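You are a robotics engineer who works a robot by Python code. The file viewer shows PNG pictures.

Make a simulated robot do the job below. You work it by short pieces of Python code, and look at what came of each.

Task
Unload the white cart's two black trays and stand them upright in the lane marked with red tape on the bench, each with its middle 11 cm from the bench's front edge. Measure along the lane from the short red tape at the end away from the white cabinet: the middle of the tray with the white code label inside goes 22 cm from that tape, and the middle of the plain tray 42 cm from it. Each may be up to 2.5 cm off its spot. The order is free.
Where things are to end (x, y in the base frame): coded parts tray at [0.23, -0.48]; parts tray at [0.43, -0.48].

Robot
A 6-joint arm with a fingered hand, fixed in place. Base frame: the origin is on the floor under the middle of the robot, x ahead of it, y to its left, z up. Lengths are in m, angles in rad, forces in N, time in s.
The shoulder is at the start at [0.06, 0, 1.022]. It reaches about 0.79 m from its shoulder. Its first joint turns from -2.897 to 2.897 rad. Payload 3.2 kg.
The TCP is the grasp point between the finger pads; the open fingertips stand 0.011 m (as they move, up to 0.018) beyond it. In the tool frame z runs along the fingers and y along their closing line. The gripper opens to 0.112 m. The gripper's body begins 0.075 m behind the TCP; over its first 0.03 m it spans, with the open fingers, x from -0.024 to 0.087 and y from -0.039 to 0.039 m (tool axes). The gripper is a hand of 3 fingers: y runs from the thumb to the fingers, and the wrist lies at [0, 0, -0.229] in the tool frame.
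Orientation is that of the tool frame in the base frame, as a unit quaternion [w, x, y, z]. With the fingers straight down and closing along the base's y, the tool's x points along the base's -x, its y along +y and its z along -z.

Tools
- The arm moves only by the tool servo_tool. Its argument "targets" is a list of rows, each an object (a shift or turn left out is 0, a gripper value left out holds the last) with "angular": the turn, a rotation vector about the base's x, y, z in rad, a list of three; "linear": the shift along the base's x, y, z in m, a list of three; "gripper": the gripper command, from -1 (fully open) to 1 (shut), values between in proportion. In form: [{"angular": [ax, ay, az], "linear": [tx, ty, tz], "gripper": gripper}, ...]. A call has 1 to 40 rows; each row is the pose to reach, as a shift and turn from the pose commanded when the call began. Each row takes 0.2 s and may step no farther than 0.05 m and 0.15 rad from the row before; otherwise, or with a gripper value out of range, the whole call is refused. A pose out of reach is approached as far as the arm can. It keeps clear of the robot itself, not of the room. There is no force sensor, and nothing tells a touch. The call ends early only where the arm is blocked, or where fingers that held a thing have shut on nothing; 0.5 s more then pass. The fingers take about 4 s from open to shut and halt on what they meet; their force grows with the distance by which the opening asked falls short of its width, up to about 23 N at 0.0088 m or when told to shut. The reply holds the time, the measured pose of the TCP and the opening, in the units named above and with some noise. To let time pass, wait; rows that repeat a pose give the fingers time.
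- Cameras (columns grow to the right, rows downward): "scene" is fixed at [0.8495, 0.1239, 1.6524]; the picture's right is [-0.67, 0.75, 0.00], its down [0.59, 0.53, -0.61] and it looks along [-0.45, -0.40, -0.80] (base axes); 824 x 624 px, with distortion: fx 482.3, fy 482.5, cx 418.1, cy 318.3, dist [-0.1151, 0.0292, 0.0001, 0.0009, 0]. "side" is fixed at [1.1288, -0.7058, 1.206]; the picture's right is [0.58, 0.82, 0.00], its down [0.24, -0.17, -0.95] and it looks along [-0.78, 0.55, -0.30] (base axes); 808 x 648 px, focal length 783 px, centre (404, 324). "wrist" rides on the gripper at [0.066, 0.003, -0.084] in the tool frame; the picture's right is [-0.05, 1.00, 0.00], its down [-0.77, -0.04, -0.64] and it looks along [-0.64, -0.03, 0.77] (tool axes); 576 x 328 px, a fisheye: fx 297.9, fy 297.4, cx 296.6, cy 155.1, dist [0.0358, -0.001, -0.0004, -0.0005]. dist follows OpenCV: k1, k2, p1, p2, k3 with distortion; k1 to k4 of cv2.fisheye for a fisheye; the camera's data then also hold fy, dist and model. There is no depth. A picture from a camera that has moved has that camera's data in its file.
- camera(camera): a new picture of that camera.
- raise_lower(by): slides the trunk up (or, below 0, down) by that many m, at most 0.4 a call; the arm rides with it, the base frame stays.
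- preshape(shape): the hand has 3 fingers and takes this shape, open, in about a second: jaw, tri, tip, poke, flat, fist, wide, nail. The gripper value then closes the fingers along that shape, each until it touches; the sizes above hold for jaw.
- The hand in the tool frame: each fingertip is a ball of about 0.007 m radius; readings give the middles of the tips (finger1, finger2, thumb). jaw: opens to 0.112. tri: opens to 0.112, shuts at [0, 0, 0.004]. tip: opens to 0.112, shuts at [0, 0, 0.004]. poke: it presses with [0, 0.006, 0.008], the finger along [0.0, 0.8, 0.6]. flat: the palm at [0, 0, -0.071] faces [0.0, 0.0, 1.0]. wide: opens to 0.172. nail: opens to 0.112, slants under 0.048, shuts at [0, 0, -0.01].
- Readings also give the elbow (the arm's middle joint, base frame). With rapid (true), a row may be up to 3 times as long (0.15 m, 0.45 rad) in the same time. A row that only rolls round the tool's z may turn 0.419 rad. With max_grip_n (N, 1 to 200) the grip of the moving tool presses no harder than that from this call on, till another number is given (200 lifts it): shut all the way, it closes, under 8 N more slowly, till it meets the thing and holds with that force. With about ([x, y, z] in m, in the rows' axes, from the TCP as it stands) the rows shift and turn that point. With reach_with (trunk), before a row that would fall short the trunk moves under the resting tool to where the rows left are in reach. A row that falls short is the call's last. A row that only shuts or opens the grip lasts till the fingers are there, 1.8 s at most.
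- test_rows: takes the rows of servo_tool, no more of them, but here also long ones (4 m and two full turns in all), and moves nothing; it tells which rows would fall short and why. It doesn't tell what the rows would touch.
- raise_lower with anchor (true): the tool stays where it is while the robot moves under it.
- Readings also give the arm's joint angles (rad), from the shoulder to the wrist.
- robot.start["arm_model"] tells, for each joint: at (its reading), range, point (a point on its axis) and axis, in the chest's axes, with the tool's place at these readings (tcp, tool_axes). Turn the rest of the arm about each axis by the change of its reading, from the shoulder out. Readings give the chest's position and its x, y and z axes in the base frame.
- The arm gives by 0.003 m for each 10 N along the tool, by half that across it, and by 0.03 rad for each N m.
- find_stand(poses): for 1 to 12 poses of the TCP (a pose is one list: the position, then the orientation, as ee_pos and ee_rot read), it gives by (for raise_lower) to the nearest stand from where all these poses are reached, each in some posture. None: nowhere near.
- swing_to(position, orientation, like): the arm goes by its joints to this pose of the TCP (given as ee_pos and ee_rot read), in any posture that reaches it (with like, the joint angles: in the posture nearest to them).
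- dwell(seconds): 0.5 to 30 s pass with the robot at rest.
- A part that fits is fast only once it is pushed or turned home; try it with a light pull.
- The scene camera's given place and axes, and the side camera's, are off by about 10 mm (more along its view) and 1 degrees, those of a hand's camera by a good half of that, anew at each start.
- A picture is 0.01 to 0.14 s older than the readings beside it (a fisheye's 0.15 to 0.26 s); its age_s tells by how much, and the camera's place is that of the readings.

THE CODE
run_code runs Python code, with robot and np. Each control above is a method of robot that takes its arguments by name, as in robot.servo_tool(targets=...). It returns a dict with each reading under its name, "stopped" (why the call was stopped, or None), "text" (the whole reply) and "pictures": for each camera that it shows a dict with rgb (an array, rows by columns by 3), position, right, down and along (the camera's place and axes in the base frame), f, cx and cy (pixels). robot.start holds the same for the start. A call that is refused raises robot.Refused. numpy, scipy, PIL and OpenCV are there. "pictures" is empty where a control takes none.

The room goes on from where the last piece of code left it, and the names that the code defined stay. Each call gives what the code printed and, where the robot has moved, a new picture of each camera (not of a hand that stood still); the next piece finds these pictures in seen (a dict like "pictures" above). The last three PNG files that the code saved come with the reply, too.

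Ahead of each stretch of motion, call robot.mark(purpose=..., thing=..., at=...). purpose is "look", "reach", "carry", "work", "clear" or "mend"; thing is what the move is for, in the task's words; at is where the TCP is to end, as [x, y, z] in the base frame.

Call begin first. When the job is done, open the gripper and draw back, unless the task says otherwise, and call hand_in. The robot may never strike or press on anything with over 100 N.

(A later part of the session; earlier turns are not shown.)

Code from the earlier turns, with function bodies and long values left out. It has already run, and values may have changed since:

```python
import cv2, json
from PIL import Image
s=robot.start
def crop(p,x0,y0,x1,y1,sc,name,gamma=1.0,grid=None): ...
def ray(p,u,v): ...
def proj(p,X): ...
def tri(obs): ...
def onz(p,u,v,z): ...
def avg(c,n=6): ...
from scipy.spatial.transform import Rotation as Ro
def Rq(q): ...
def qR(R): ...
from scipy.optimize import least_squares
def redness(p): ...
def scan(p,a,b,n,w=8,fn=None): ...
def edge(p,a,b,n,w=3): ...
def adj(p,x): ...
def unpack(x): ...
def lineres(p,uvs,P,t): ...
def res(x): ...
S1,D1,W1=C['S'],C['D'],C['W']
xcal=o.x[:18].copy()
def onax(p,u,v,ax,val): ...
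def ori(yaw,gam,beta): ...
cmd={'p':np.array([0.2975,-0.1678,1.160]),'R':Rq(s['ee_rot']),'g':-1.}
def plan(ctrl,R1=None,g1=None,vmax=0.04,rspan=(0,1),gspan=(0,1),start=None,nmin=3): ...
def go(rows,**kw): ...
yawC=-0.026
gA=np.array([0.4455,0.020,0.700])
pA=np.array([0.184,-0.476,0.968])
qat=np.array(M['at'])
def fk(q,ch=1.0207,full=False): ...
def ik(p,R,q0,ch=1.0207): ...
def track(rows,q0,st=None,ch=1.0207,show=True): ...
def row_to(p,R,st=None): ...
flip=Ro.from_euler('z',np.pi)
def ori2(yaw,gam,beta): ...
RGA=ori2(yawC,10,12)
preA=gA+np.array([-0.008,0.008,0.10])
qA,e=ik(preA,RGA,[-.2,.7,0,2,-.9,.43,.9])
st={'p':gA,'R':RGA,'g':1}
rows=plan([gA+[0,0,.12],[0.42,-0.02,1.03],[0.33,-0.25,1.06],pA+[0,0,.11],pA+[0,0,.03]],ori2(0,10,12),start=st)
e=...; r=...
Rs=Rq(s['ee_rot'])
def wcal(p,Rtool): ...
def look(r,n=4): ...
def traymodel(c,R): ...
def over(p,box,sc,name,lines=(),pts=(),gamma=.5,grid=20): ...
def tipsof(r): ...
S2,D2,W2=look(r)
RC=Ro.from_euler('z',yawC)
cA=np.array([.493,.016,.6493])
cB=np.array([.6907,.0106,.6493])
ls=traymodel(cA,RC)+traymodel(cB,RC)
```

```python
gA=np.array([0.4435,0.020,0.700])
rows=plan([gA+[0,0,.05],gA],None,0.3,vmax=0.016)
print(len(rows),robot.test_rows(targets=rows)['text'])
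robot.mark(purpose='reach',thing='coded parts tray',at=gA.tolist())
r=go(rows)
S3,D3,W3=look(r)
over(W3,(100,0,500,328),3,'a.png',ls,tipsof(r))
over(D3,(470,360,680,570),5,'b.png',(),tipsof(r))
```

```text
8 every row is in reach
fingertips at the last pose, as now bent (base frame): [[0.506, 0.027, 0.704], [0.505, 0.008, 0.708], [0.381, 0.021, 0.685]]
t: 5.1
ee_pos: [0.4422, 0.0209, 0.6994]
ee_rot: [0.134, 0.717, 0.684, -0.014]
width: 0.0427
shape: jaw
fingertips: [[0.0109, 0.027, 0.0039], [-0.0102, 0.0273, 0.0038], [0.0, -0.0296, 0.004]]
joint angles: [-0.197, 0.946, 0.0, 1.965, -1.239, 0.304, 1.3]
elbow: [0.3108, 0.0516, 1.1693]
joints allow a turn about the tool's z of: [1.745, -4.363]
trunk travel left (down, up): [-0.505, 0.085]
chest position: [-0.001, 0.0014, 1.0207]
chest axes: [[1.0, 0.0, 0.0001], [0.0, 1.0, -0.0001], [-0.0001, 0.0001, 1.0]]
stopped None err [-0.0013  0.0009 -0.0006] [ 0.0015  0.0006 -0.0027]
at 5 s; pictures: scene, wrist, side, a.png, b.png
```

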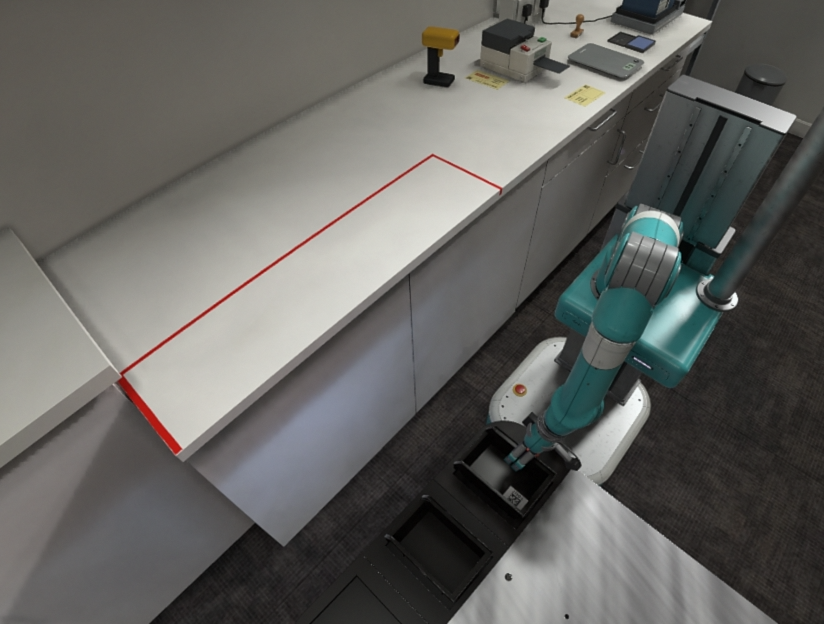

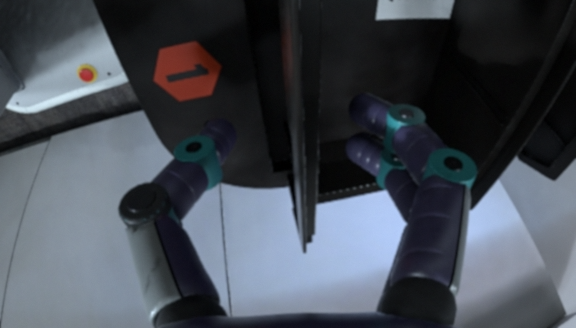

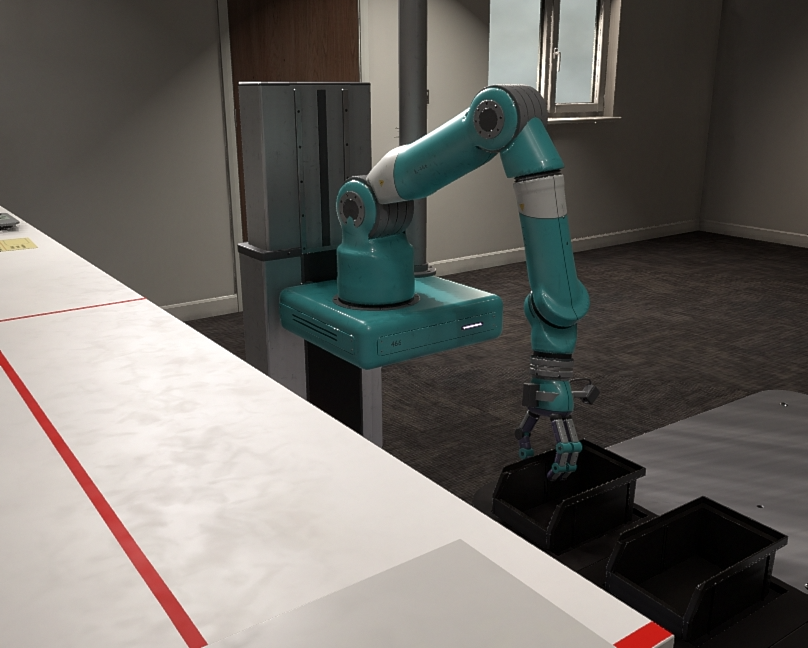

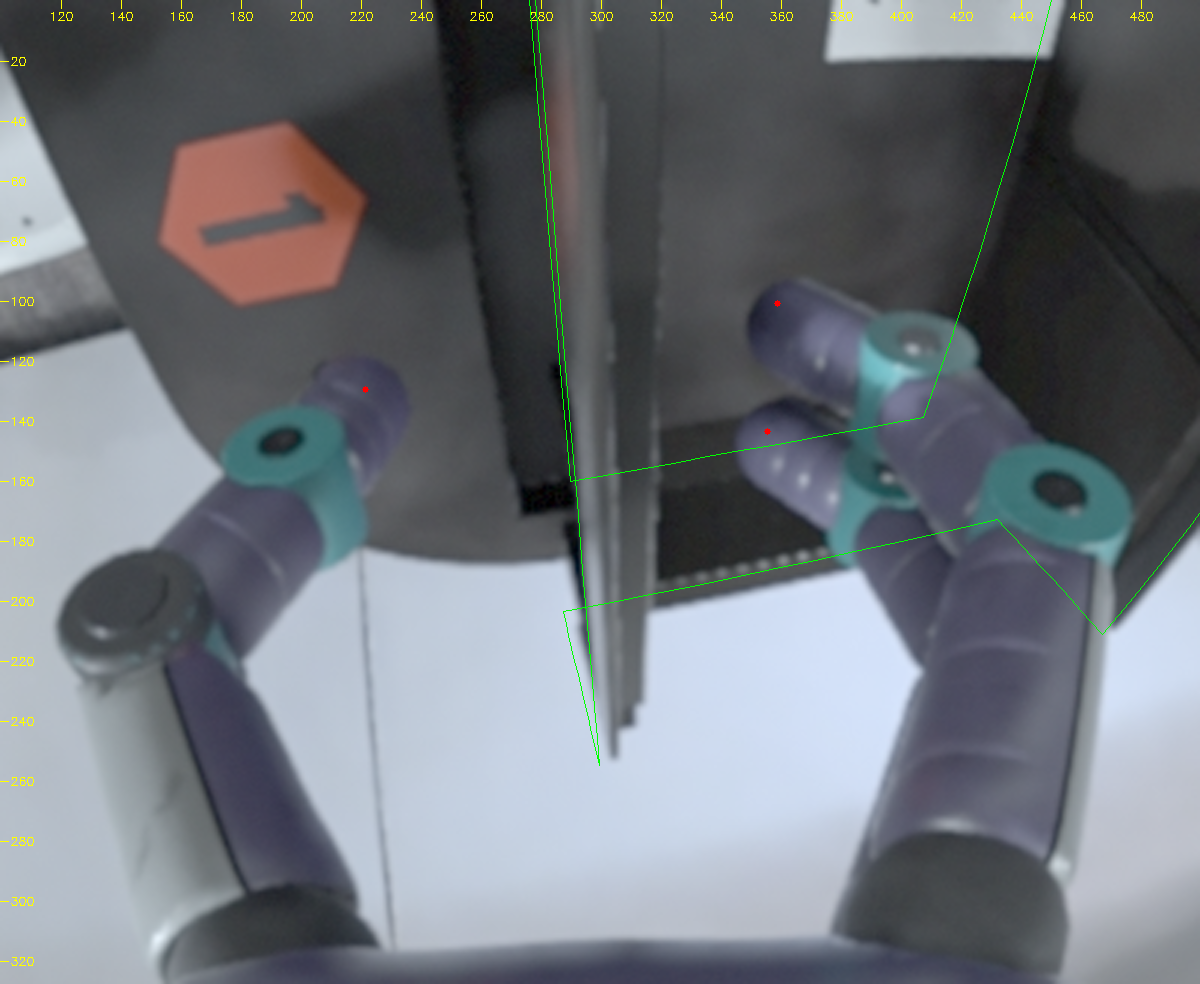

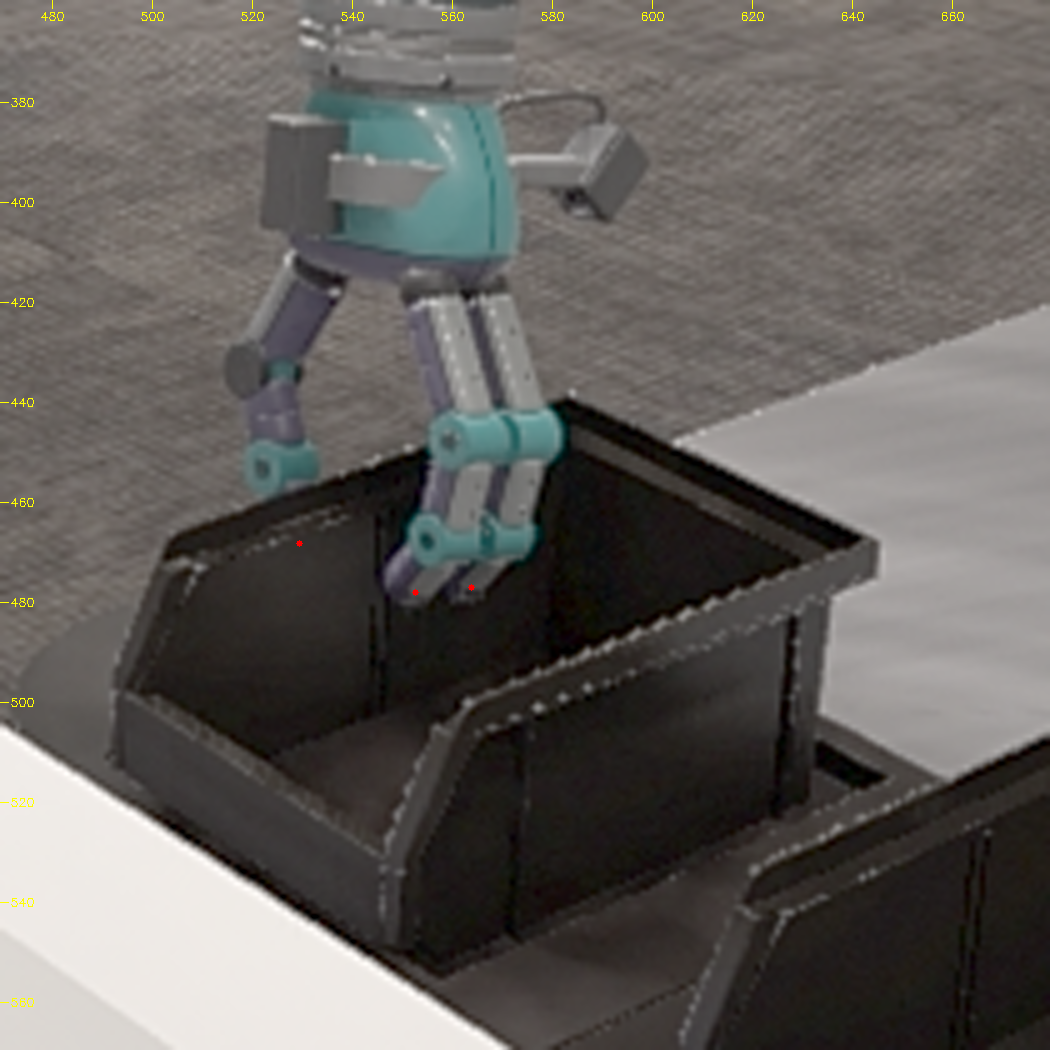

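```python
print([onz(W3,u,v,.716) for u,v in((320,20),(319,120),(314,232))],[onz(W3,u,v,.7243) for u,v in((301,20),(303,120),(304,250))])
gA=np.array([0.448,0.019,0.700])
robot.mark(purpose='reach',thing='coded parts tray',at=gA.tolist())
d=gA-cmd['p']
rows=[{'linear':(d*a).tolist(),'gripper':g} for a,g in((.4,.4),(.8,.5),(1,.6),(1,1))]
r=go(rows)
S4,D4,W4=look(r)
over(W4,(100,0,500,328),3,'a.png',ls,tipsof(r))
over(D4,(470,360,680,570),5,'b.png',ls,tipsof(r))
```

```text
[array([0.4501, 0.0757, 0.716 ]), array([0.4494, 0.0417, 0.716 ]), array([ 0.4465, -0.0436,  0.716 ])] [array([0.444 , 0.0805, 0.7243]), array([0.443 , 0.0514, 0.7243]), array([ 0.4391, -0.0457,  0.7243])]
t: 8.2
ee_pos: [0.4474, 0.0187, 0.7006]
ee_rot: [0.134, 0.716, 0.685, -0.014]
width: 0.001
shape: jaw
fingertips: [[0.01, 0.0049, 0.0036], [-0.0097, 0.0052, 0.0038], [-0.0001, -0.006, 0.0021]]
joint angles: [-0.19, 0.951, 0.0, 1.946, -1.194, 0.309, 1.244]
elbow: [0.3179, 0.0502, 1.1666]
joints allow a turn about the tool's z of: [1.745, -4.189]
trunk travel left (down, up): [-0.505, 0.085]
chest position: [-0.0009, 0.0014, 1.0207]
chest axes: [[1.0, 0.0, -0.0001], [0.0, 1.0, -0.0001], [0.0001, 0.0001, 1.0]]
stopped None err [-0.0006 -0.0003  0.0006] [0.0012 0.0009 0.0001]
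at 8 s; pictures: scene, wrist, side, a.png, b.png
```

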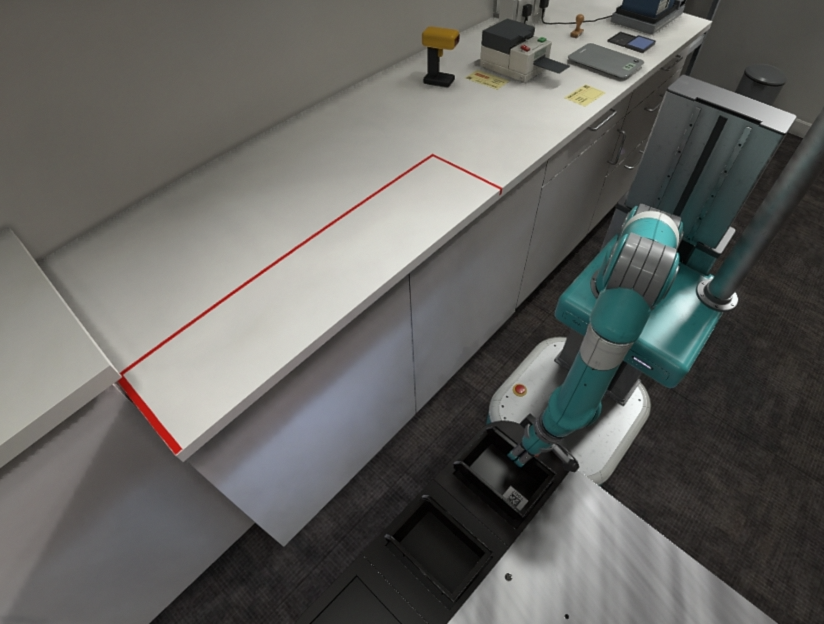

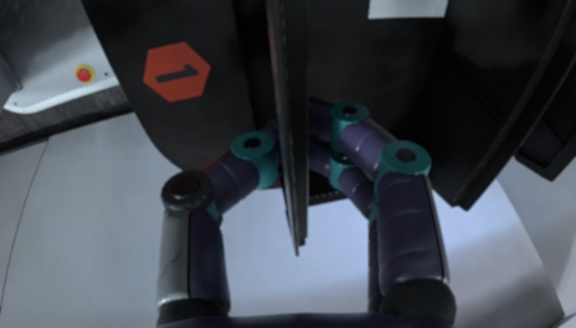

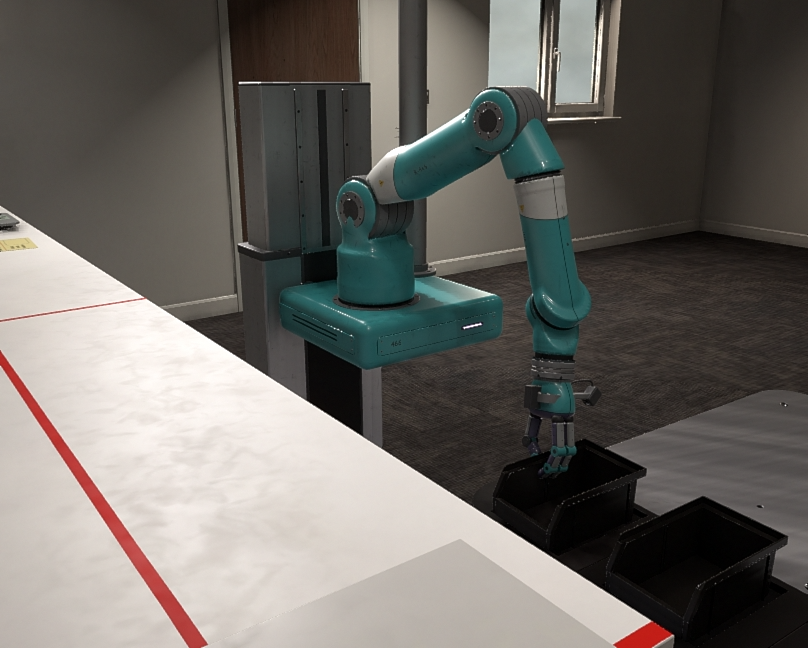

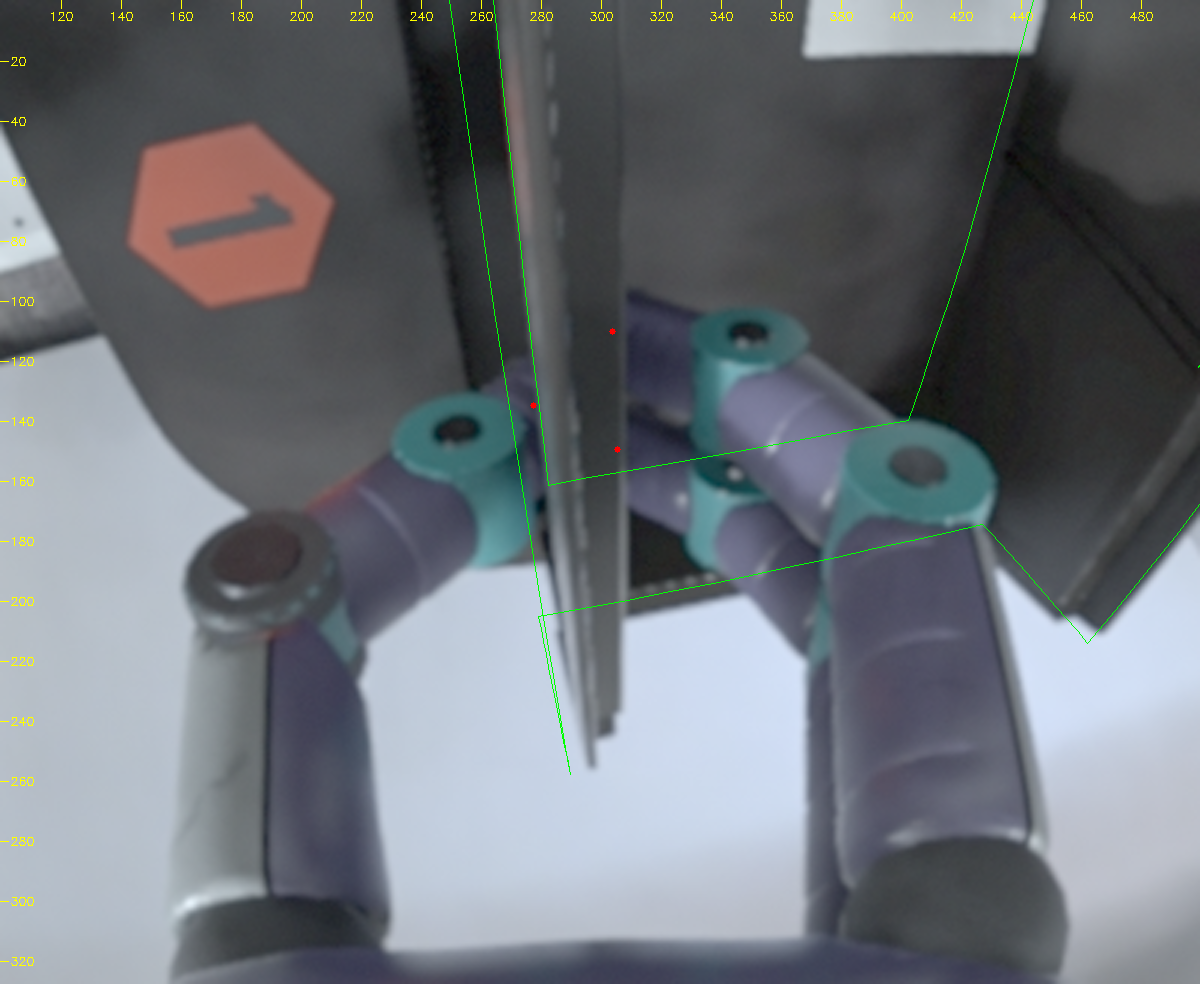

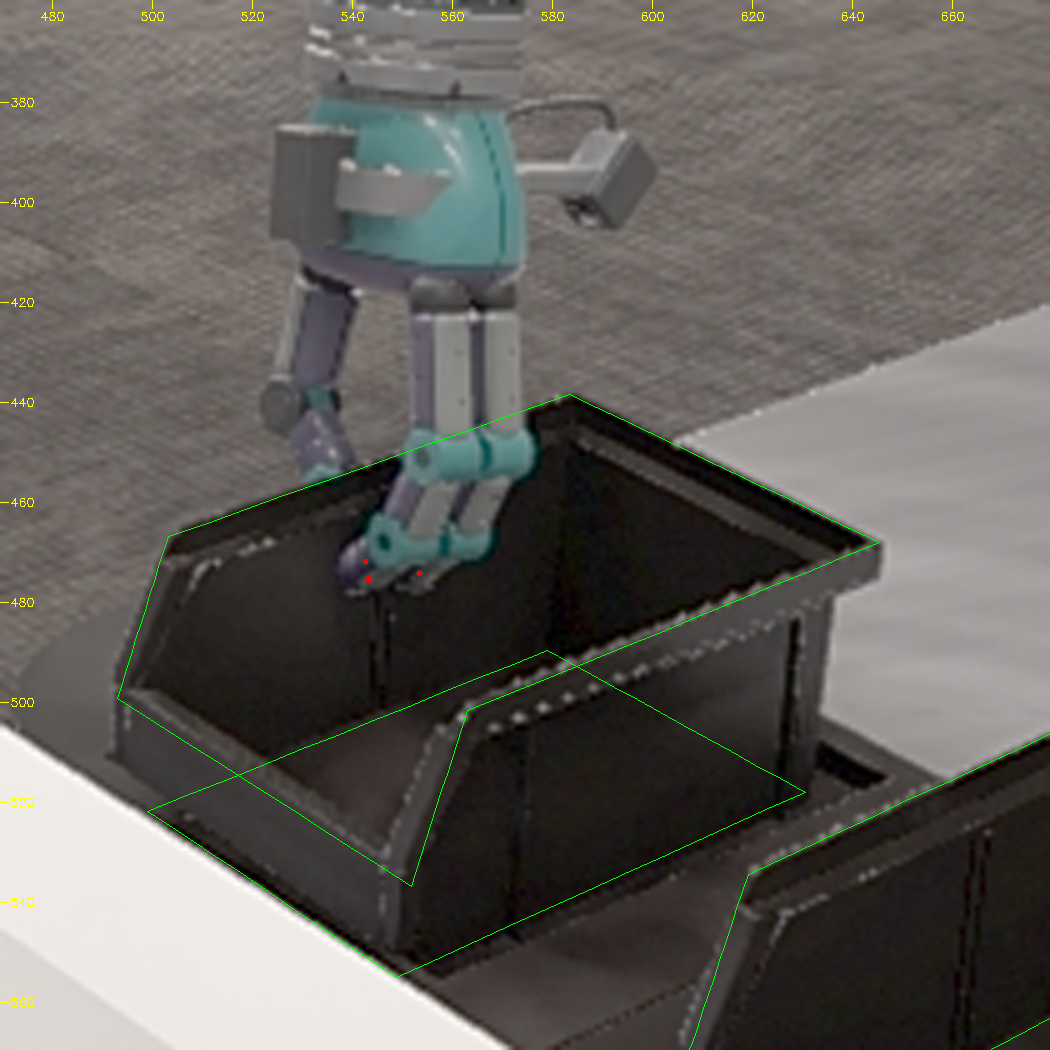

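```python
pA=np.array([0.184,-0.477,0.968])
robot.mark(purpose='carry',thing='coded parts tray',at=pA.tolist())
r=go(plan([gA+[0,0,.06]],vmax=0.015))
S5,D5,W5=look(r)
ls5=traymodel(cA+[0.001,0,.06],RC)
over(W5,(100,0,500,328),3,'a.png',ls5,tipsof(r))
over(D5,(470,340,680,570),5,'b.png',ls5,tipsof(r))
```

```text
t: 9.6
ee_pos: [0.4475, 0.0189, 0.7602]
ee_rot: [0.134, 0.716, 0.685, -0.014]
width: 0.0008
shape: jaw
fingertips: [[0.01, 0.0049, 0.0036], [-0.0097, 0.0052, 0.0038], [-0.0004, -0.0057, 0.0014]]
joint angles: [-0.19, 0.766, 0.0, 2.0, -0.878, 0.398, 0.867]
elbow: [0.2866, 0.0446, 1.2092]
joints allow a turn about the tool's z of: [2.094, -3.84]
trunk travel left (down, up): [-0.505, 0.085]
chest position: [-0.0008, 0.0014, 1.0207]
chest axes: [[1.0, 0.0, -0.0001], [0.0, 1.0, -0.0001], [0.0001, 0.0001, 1.0]]
stopped None err [-0.0005 -0.0001  0.0002] [0.0012 0.0009 0.0001]
at 10 s; pictures: scene, wrist, side, a.png, b.png
```

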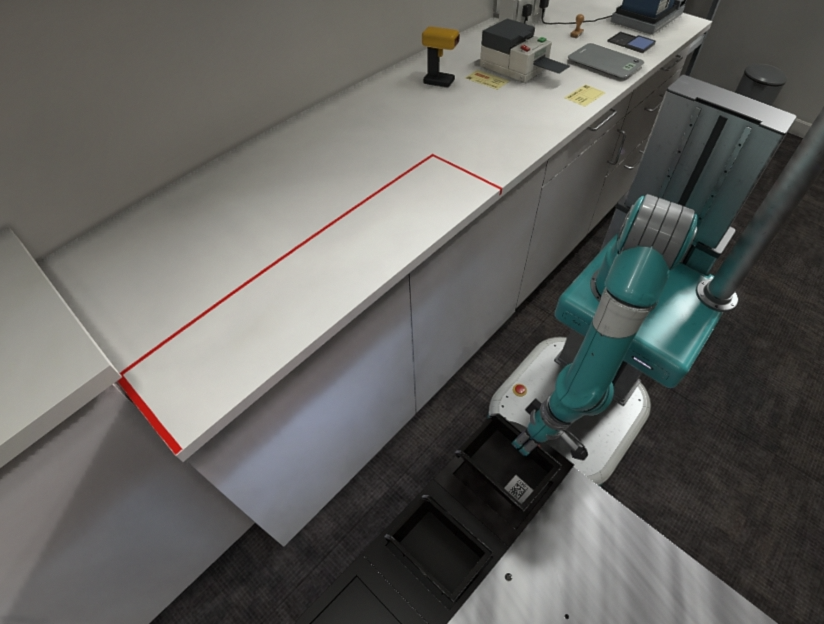

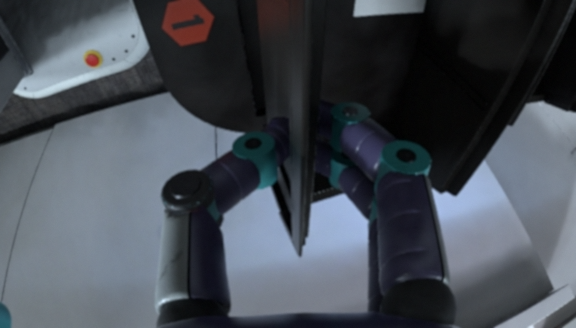

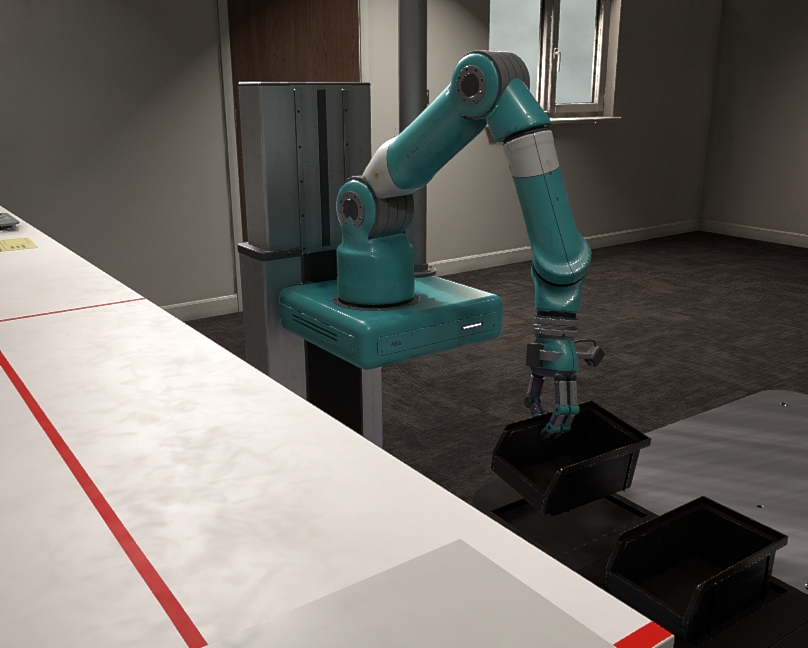

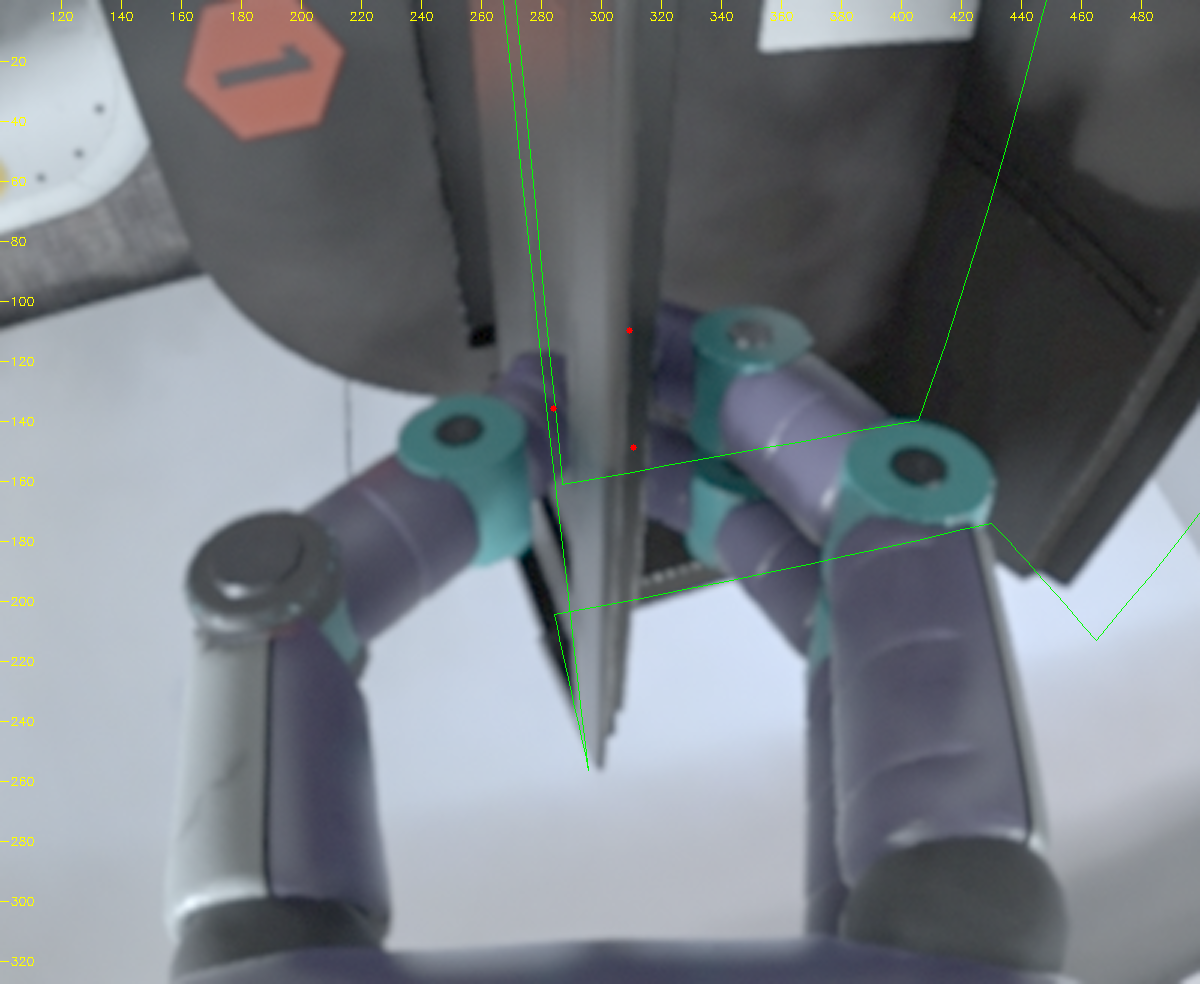

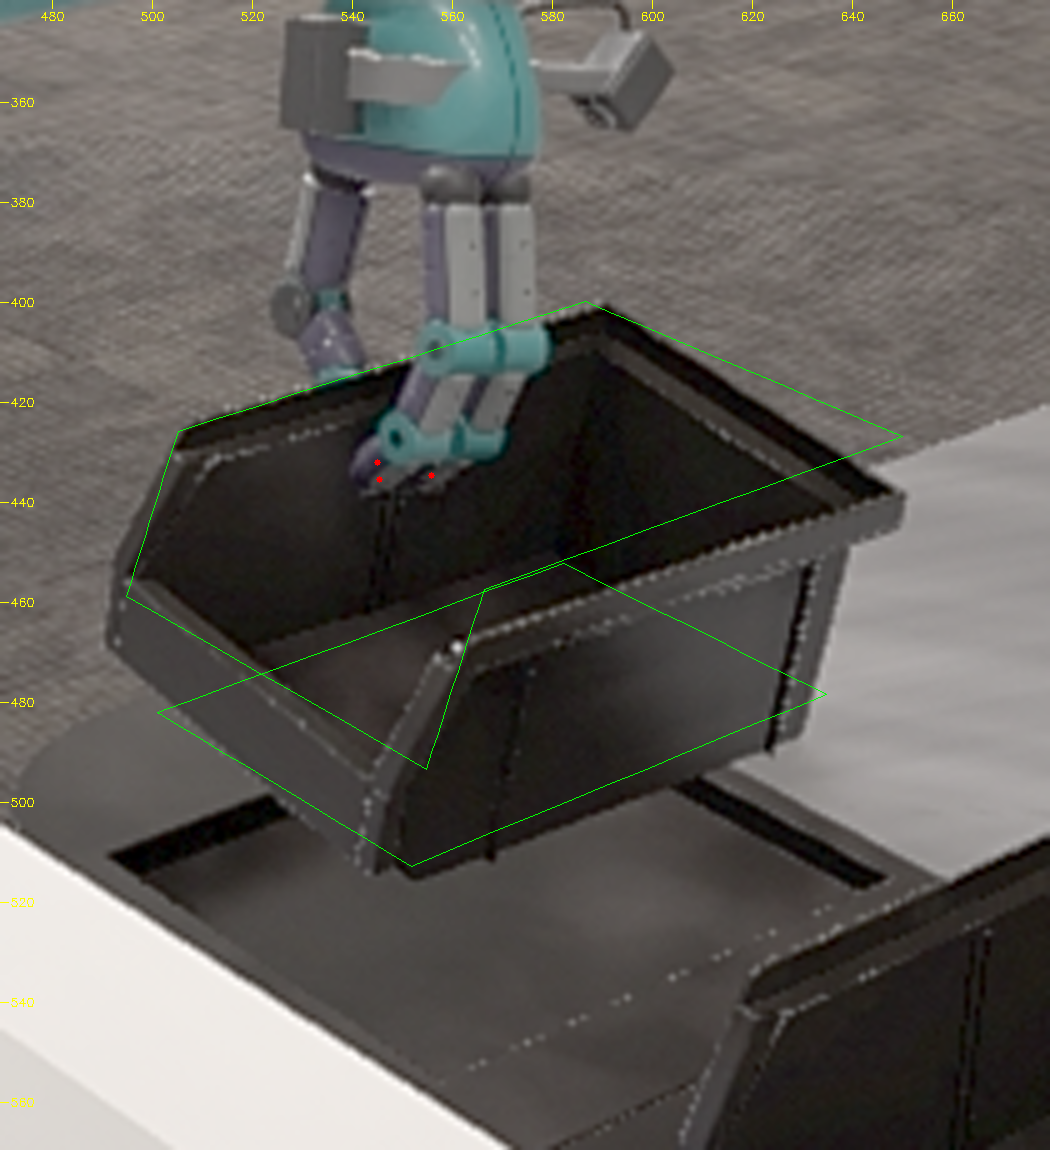

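```python
TP={'bn':(-.055,.083,.075),'bf':(.055,.083,.075),'fn':(-.055,-.069,.075),'ff':(.053,-.069,.075)}
def fittray(obs,c0):
    def f(x): return np.concatenate([proj(p,x[:3]+Ro.from_rotvec(x[3:]).apply(TP[k]))[0]-uv for p,k,uv in obs])
    o=least_squares(f,np.r_[c0,0,0,0]);return o.x[:3],Ro.from_rotvec(o.x[3:]),o.fun.round(1)
c,Rr,e=fittray([(D5,'bn',(590.5,400.5)),(D5,'bf',(651,438.3)),(D5,'fn',(505,426)),(D5,'ff',(562,466.5))],cA+[0,0,.06])
print(c,np.degrees(Rr.as_rotvec()),e)
over(S5,(430,390,600,540),6,'a.png',traymodel(c,Rr),tipsof(r))
RPA=ori2(0.02,18,12)
rows=plan([gA+[0,0,.18],[0.43,-0.02,1.06],[0.33,-0.25,1.075],pA+[0.01,0.01,.11],pA+[0,0,.06]],RPA,vmax=0.033)
print(len(rows),robot.test_rows(targets=rows)['text']);Q=track(rows,r['joint angles'])
```

```text
[0.4917 0.0104 0.7063] [ 0.2086  6.6177 -3.8055] [-0.1  0.5  0.1 -0.4  0.1 -0.4 -0.1  0.4]
30 every row is in reach
fingertips at the last pose, as now bent (base frame): [[0.19, -0.468, 1.024], [0.19, -0.488, 1.028], [0.18, -0.477, 1.025]]
[0.448 0.019 0.763] [-0.19  0.75  0.    2.   -0.87  0.41  0.85] 0.0 
[0.448 0.019 0.774] [-0.19  0.72  0.    2.01 -0.83  0.43  0.8 ] 0.0 
[0.448 0.019 0.79 ] [-0.19  0.67  0.    2.01 -0.78  0.46  0.72] 0.0 
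[0.447 0.018 0.812] [-0.19  0.61  0.    2.02 -0.72  0.52  0.63] 0.0 
[0.447 0.016 0.839] [-0.18  0.54  0.    2.02 -0.67  0.59  0.52] 0.0 
[0.445 0.012 0.868] [-0.17  0.45  0.    2.01 -0.63  0.67  0.42] 0.0 
[0.442 0.007 0.9  ] [-0.16  0.37  0.    2.   -0.6   0.76  0.31] 0.0 
[ 0.439 -0.001  0.932] [-0.14  0.29  0.    1.98 -0.58  0.86  0.2 ] 0.0 
[ 0.434 -0.012  0.962] [-0.11  0.22  0.    1.96 -0.57  0.95  0.1 ] 0.0 
[ 0.427 -0.027  0.991] [-0.07  0.15  0.    1.93 -0.57  1.04 -0.01] 0.0 
[ 0.419 -0.047  1.016] [-0.    0.09  0.    1.92 -0.56  1.1  -0.13] 0.0 
[ 0.408 -0.071  1.035] [ 0.08  0.03  0.    1.9  -0.55  1.15 -0.25] 0.0 
[ 0.396 -0.098  1.049] [ 0.17 -0.01  0.    1.9  -0.52  1.17 -0.38] 0.0 
[ 0.383 -0.127  1.059] [ 0.28 -0.04  0.    1.9  -0.48  1.18 -0.51] 0.0 
[ 0.369 -0.156  1.065] [ 0.4  -0.06  0.    1.9  -0.44  1.17 -0.65] 0.0 
[ 0.355 -0.185  1.069] [ 0.52 -0.07  0.    1.89 -0.39  1.17 -0.79] 0.0 
[ 0.34  -0.215  1.071] [ 0.65 -0.06  0.    1.88 -0.33  1.16 -0.93] 0.0 
[ 0.325 -0.244  1.072] [ 0.76 -0.04  0.    1.85 -0.28  1.17 -1.07] 0.0 
[ 0.309 -0.273  1.073] [ 0.88 -0.01  0.    1.81 -0.23  1.18 -1.21] 0.0 
[ 0.293 -0.301  1.074] [ 0.98  0.03  0.    1.76 -0.19  1.19 -1.34] 0.0 
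[ 0.276 -0.33   1.075] [ 1.08  0.09  0.    1.7  -0.16  1.22 -1.46] 0.0 
[ 0.26  -0.358  1.074] [ 1.16  0.15  0.    1.63 -0.14  1.25 -1.57] 0.0 
[ 0.244 -0.385  1.072] [ 1.24  0.21  0.    1.55 -0.12  1.29 -1.66] 0.0 
[ 0.228 -0.411  1.069] [ 1.3   0.28  0.    1.47 -0.11  1.32 -1.74] 0.0 
[ 0.214 -0.433  1.064] [ 1.35  0.35  0.    1.39 -0.11  1.35 -1.8 ] 0.0 
[ 0.202 -0.452  1.057] [ 1.39  0.41  0.    1.32 -0.1   1.37 -1.85] 0.0 
[ 0.193 -0.465  1.048] [ 1.42  0.46  0.    1.28 -0.09  1.37 -1.88] 0.0 
[ 0.187 -0.473  1.038] [ 1.44  0.48  0.    1.27 -0.08  1.36 -1.9 ] 0.0 
[ 0.185 -0.476  1.031] [ 1.44  0.5   0.    1.28 -0.06  1.33 -1.91] 0.0 
[ 0.184 -0.477  1.028] [ 1.45  0.5   0.    1.29 -0.06  1.32 -1.91] 0.0
at 10 s; pictures: scene, wrist, side, a.png
```

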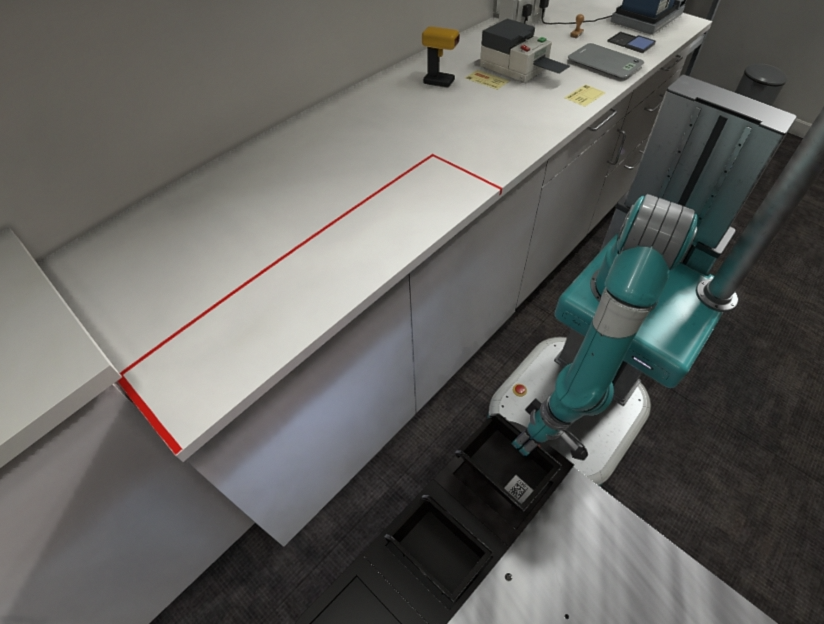

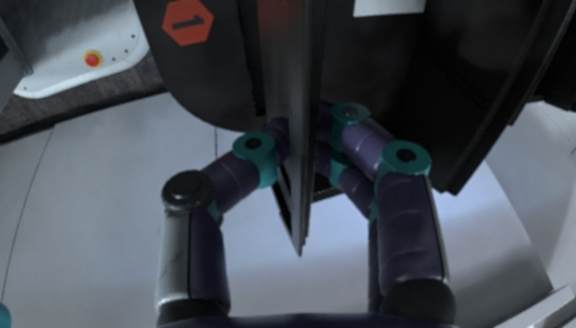

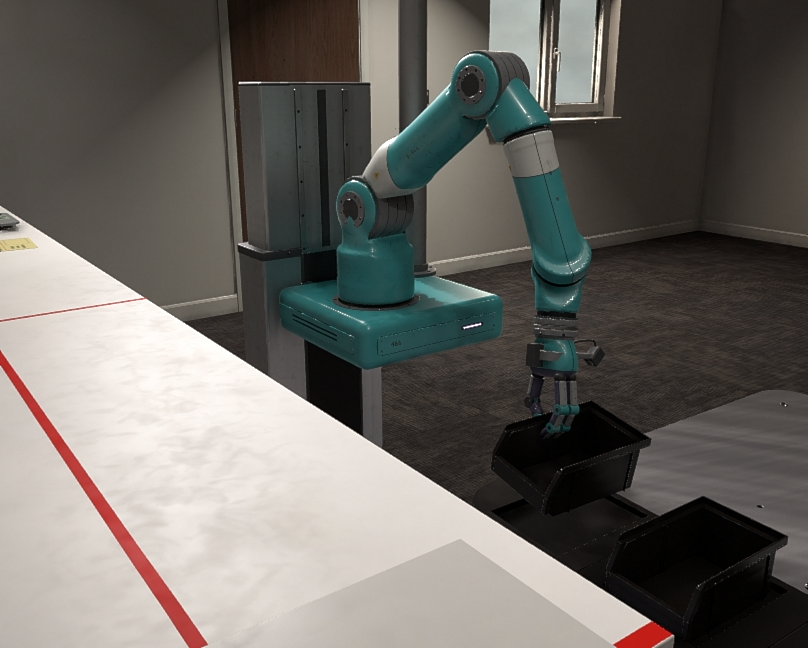

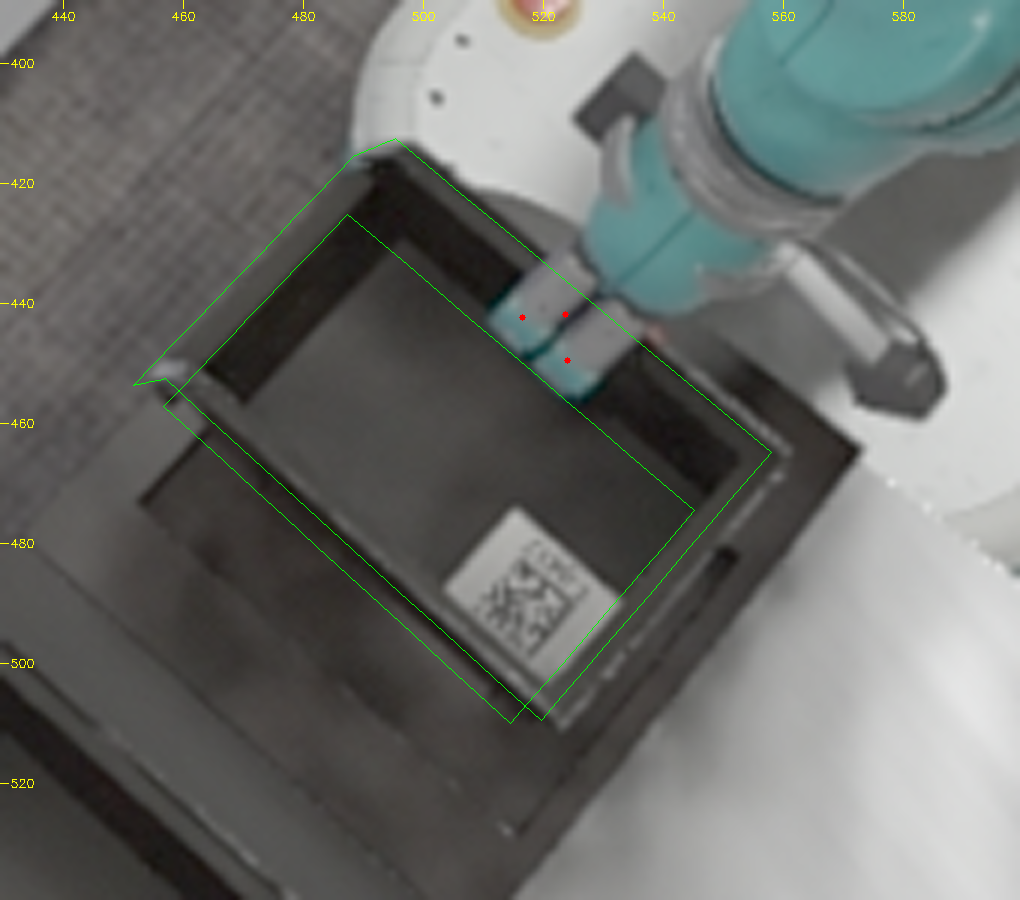

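```python
RPA=ori2(0.03,18.5,12)
rows=plan([gA+[0,0,.18],[0.43,-0.02,1.06],[0.33,-0.25,1.07],pA+[0.01,0.01,.10],pA+[0,0,.045]],RPA,vmax=0.033)
robot.mark(purpose='carry',thing='coded parts tray',at=pA.tolist())
r=go(rows)
S6,D6,W6=look(r)
l6=traymodel([.23,-.48,.917+.045],Ro.identity())
over(S6,(320,110,500,270),6,'a.png',l6,tipsof(r),grid=10)
over(D6,(20,210,240,380),5,'b.png',l6,tipsof(r),grid=10)
```

```text
t: 15.9
ee_pos: [0.1817, -0.4774, 1.0132]
ee_rot: [0.187, 0.696, 0.693, 0.041]
width: 0.0008
shape: jaw
fingertips: [[0.01, 0.0049, 0.0036], [-0.0097, 0.0052, 0.0038], [-0.0004, -0.0057, 0.0014]]
joint angles: [1.454, 0.506, 0.0, 1.339, -0.012, 1.257, -1.927]
elbow: [0.0784, -0.174, 1.262]
joints allow a turn about the tool's z of: [4.887, -1.047]
trunk travel left (down, up): [-0.505, 0.085]
chest position: [-0.0009, 0.0011, 1.0207]
chest axes: [[1.0, 0.0, 0.0], [0.0, 1.0, 0.0002], [0.0, -0.0002, 1.0]]
stopped None err [-0.0023 -0.0004  0.0002] [-0.0048  0.0005 -0.0009]
at 16 s; pictures: scene, wrist, side, a.png, b.png
```

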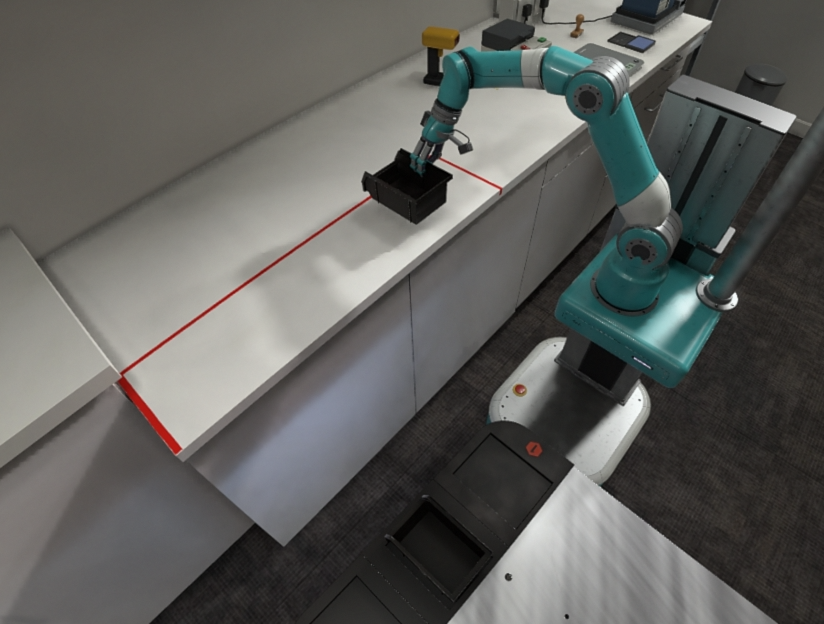

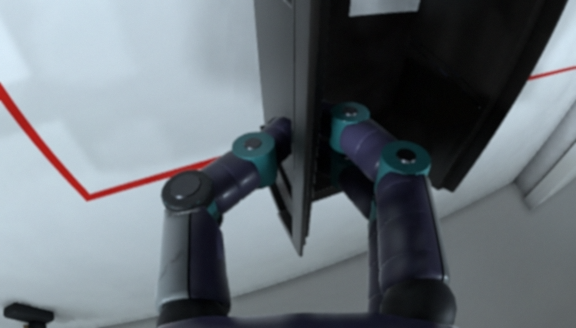

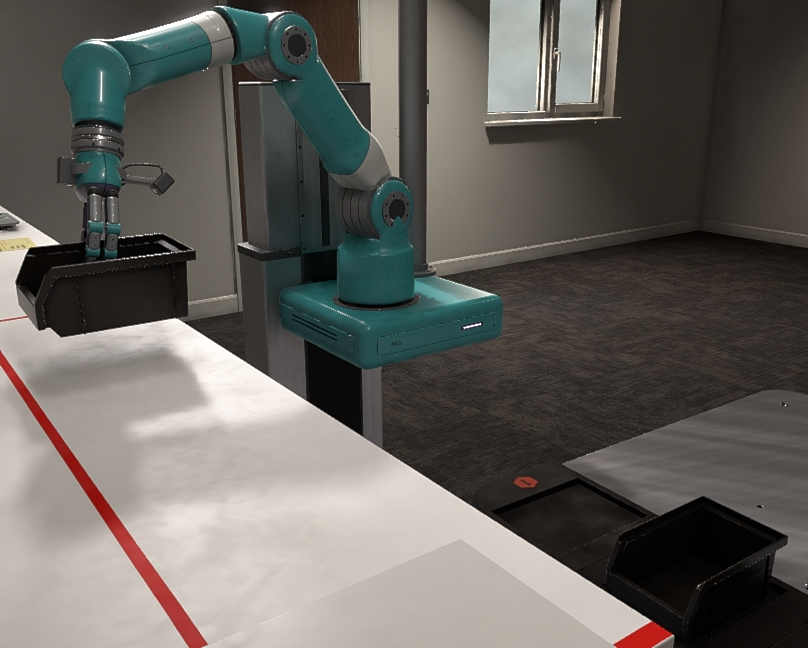

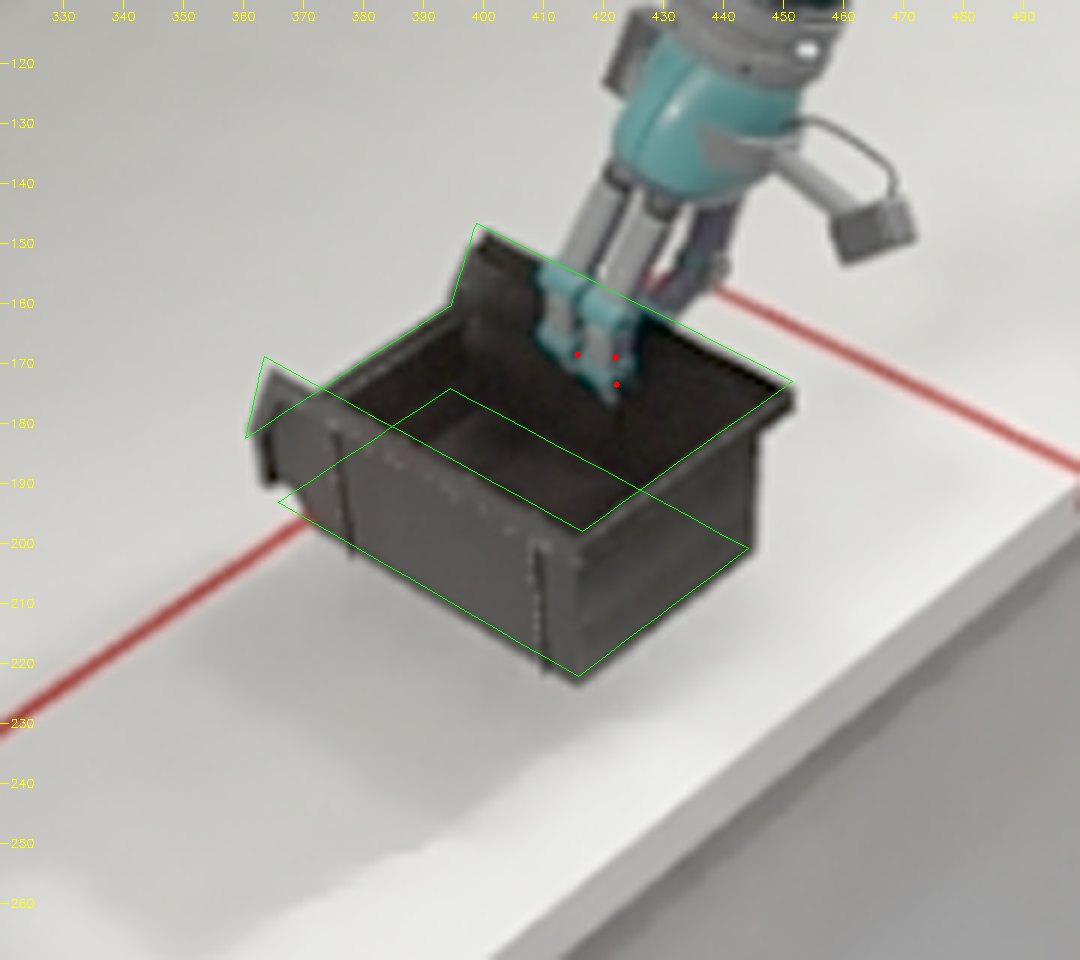

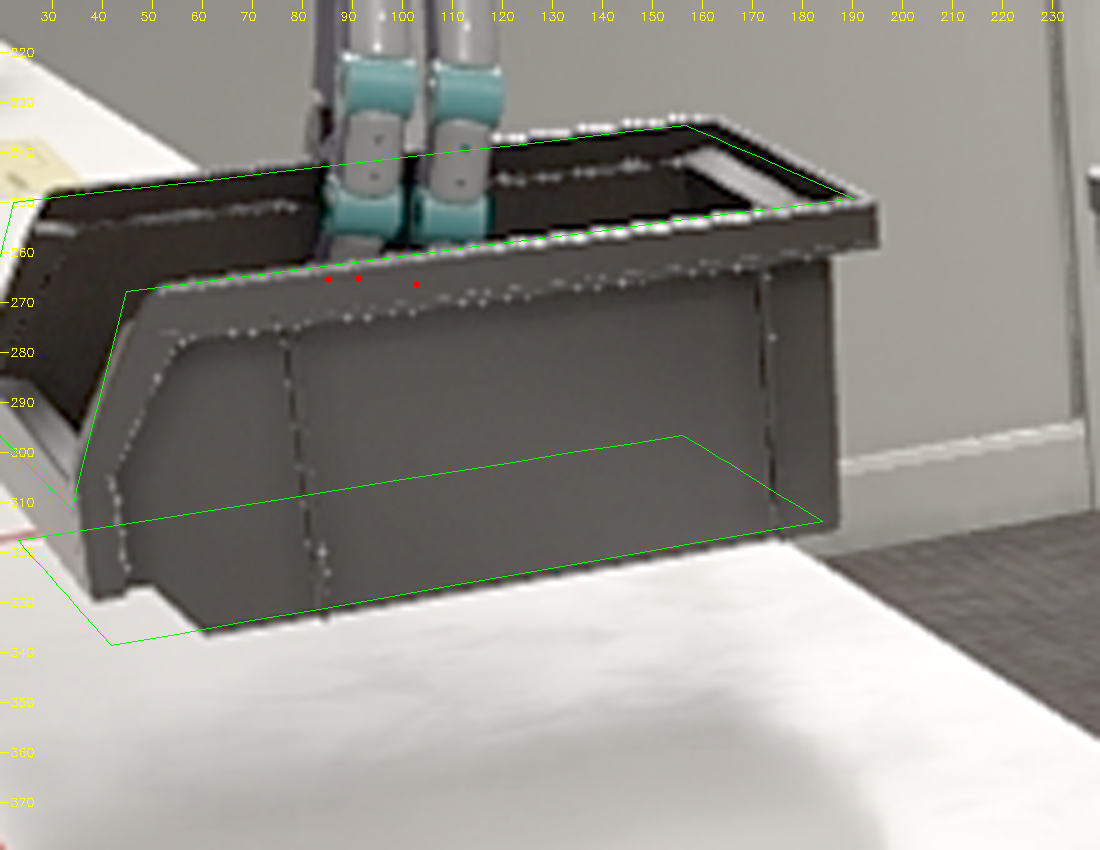

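```python
TP['botbf']=(.047,.072,0)
c,Rr,e=fittray([(D6,'bn',(161.5,232.7)),(D6,'bf',(195.3,250)),(D6,'fn',(29,247.5)),(D6,'ff',(50.5,267)),(S6,'bn',(452,174.5)),(S6,'bf',(416,199.5)),(S6,'fn',(400,148)),(S6,'ff',(364.5,170.5))],[.23,-.48,.96])
print(c,np.degrees(Rr.as_rotvec()),e)
print('bottom back far',tri([(D6,187.3,315.3),(S6,416,223.8)]),'bottom front far',tri([(D6,60.5,337),(S6,371,196.5)]))
print('tape corner',tri([(S1,432.3,154.7),(W6,88,198)]))
print(onz(W6,88,198,.917),onz(W6,560,72,.917),onz(W6,10,100,.917))
```

```text
[ 0.2326 -0.4749  0.9632] [-0.0491  1.2161 -0.5424] [ 1.   0.2  0.5 -0.5 -0.9  0.3 -0.5  0.4  0.2 -0.2  0.6  0.8 -0.4 -0.6
  0.  -0.4]
bottom back far (array([ 0.2795, -0.4054,  0.9605]), [array([-0.2, -0.2]), array([-0. ,  0.2])]) bottom front far (array([ 0.278 , -0.5427,  0.9612]), [array([-0.6, -0.6]), array([0.1, 0.4])])
tape corner (array([ 0.0214, -0.5816,  0.9256]), [array([-0.1, -0.4]), array([ 0.1, -1.3])])
[ 0.0131 -0.5935  0.917 ] [ 0.6974 -0.5958  0.917 ] [ 0.0163 -0.4733  0.917 ]
at 16 s; pictures: none, as the robot has not moved
```

```python
pA=cmd['p']+[-0.001,-0.004,-0.046]
robot.mark(purpose='carry',thing='coded parts tray',at=pA.tolist())
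r=go(plan([pA],vmax=0.010))
S7,D7,W7=look(r)
l7=traymodel([.2316,-.479,.917],Ro.from_euler('z',-.009))
over(S7,(320,110,500,270),6,'a.png',l7,tipsof(r),grid=10)
over(D7,(10,230,230,400),5,'b.png',l7,tipsof(r),grid=10)
im=np.stack([W6['rgb'].mean(2),W7['rgb'].mean(2),W7['rgb'].mean(2)],2);crop({'rgb':im},150,0,576,280,3,'c.png',.5)
```

```text
t: 17.4
ee_pos: [0.184, -0.479, 0.966]
ee_rot: [0.187, 0.696, 0.692, 0.041]
width: 0.0008
shape: jaw
fingertips: [[0.01, 0.0049, 0.0036], [-0.0097, 0.0052, 0.0038], [-0.0004, -0.0057, 0.0014]]
joint angles: [1.454, 0.557, 0.0, 1.436, 0.077, 1.089, -1.934]
elbow: [0.0826, -0.1851, 1.2531]
joints allow a turn about the tool's z of: [4.887, -1.047]
trunk travel left (down, up): [-0.505, 0.085]
chest position: [-0.001, 0.0013, 1.0207]
chest axes: [[1.0, 0.0, 0.0001], [0.0, 1.0, 0.0], [-0.0001, 0.0, 1.0]]
stopped None err [ 0.001  0.002 -0.001] [-0.0047  0.0001 -0.0023]
at 17 s; pictures: scene, wrist, side, a.png, b.png, c.png
```

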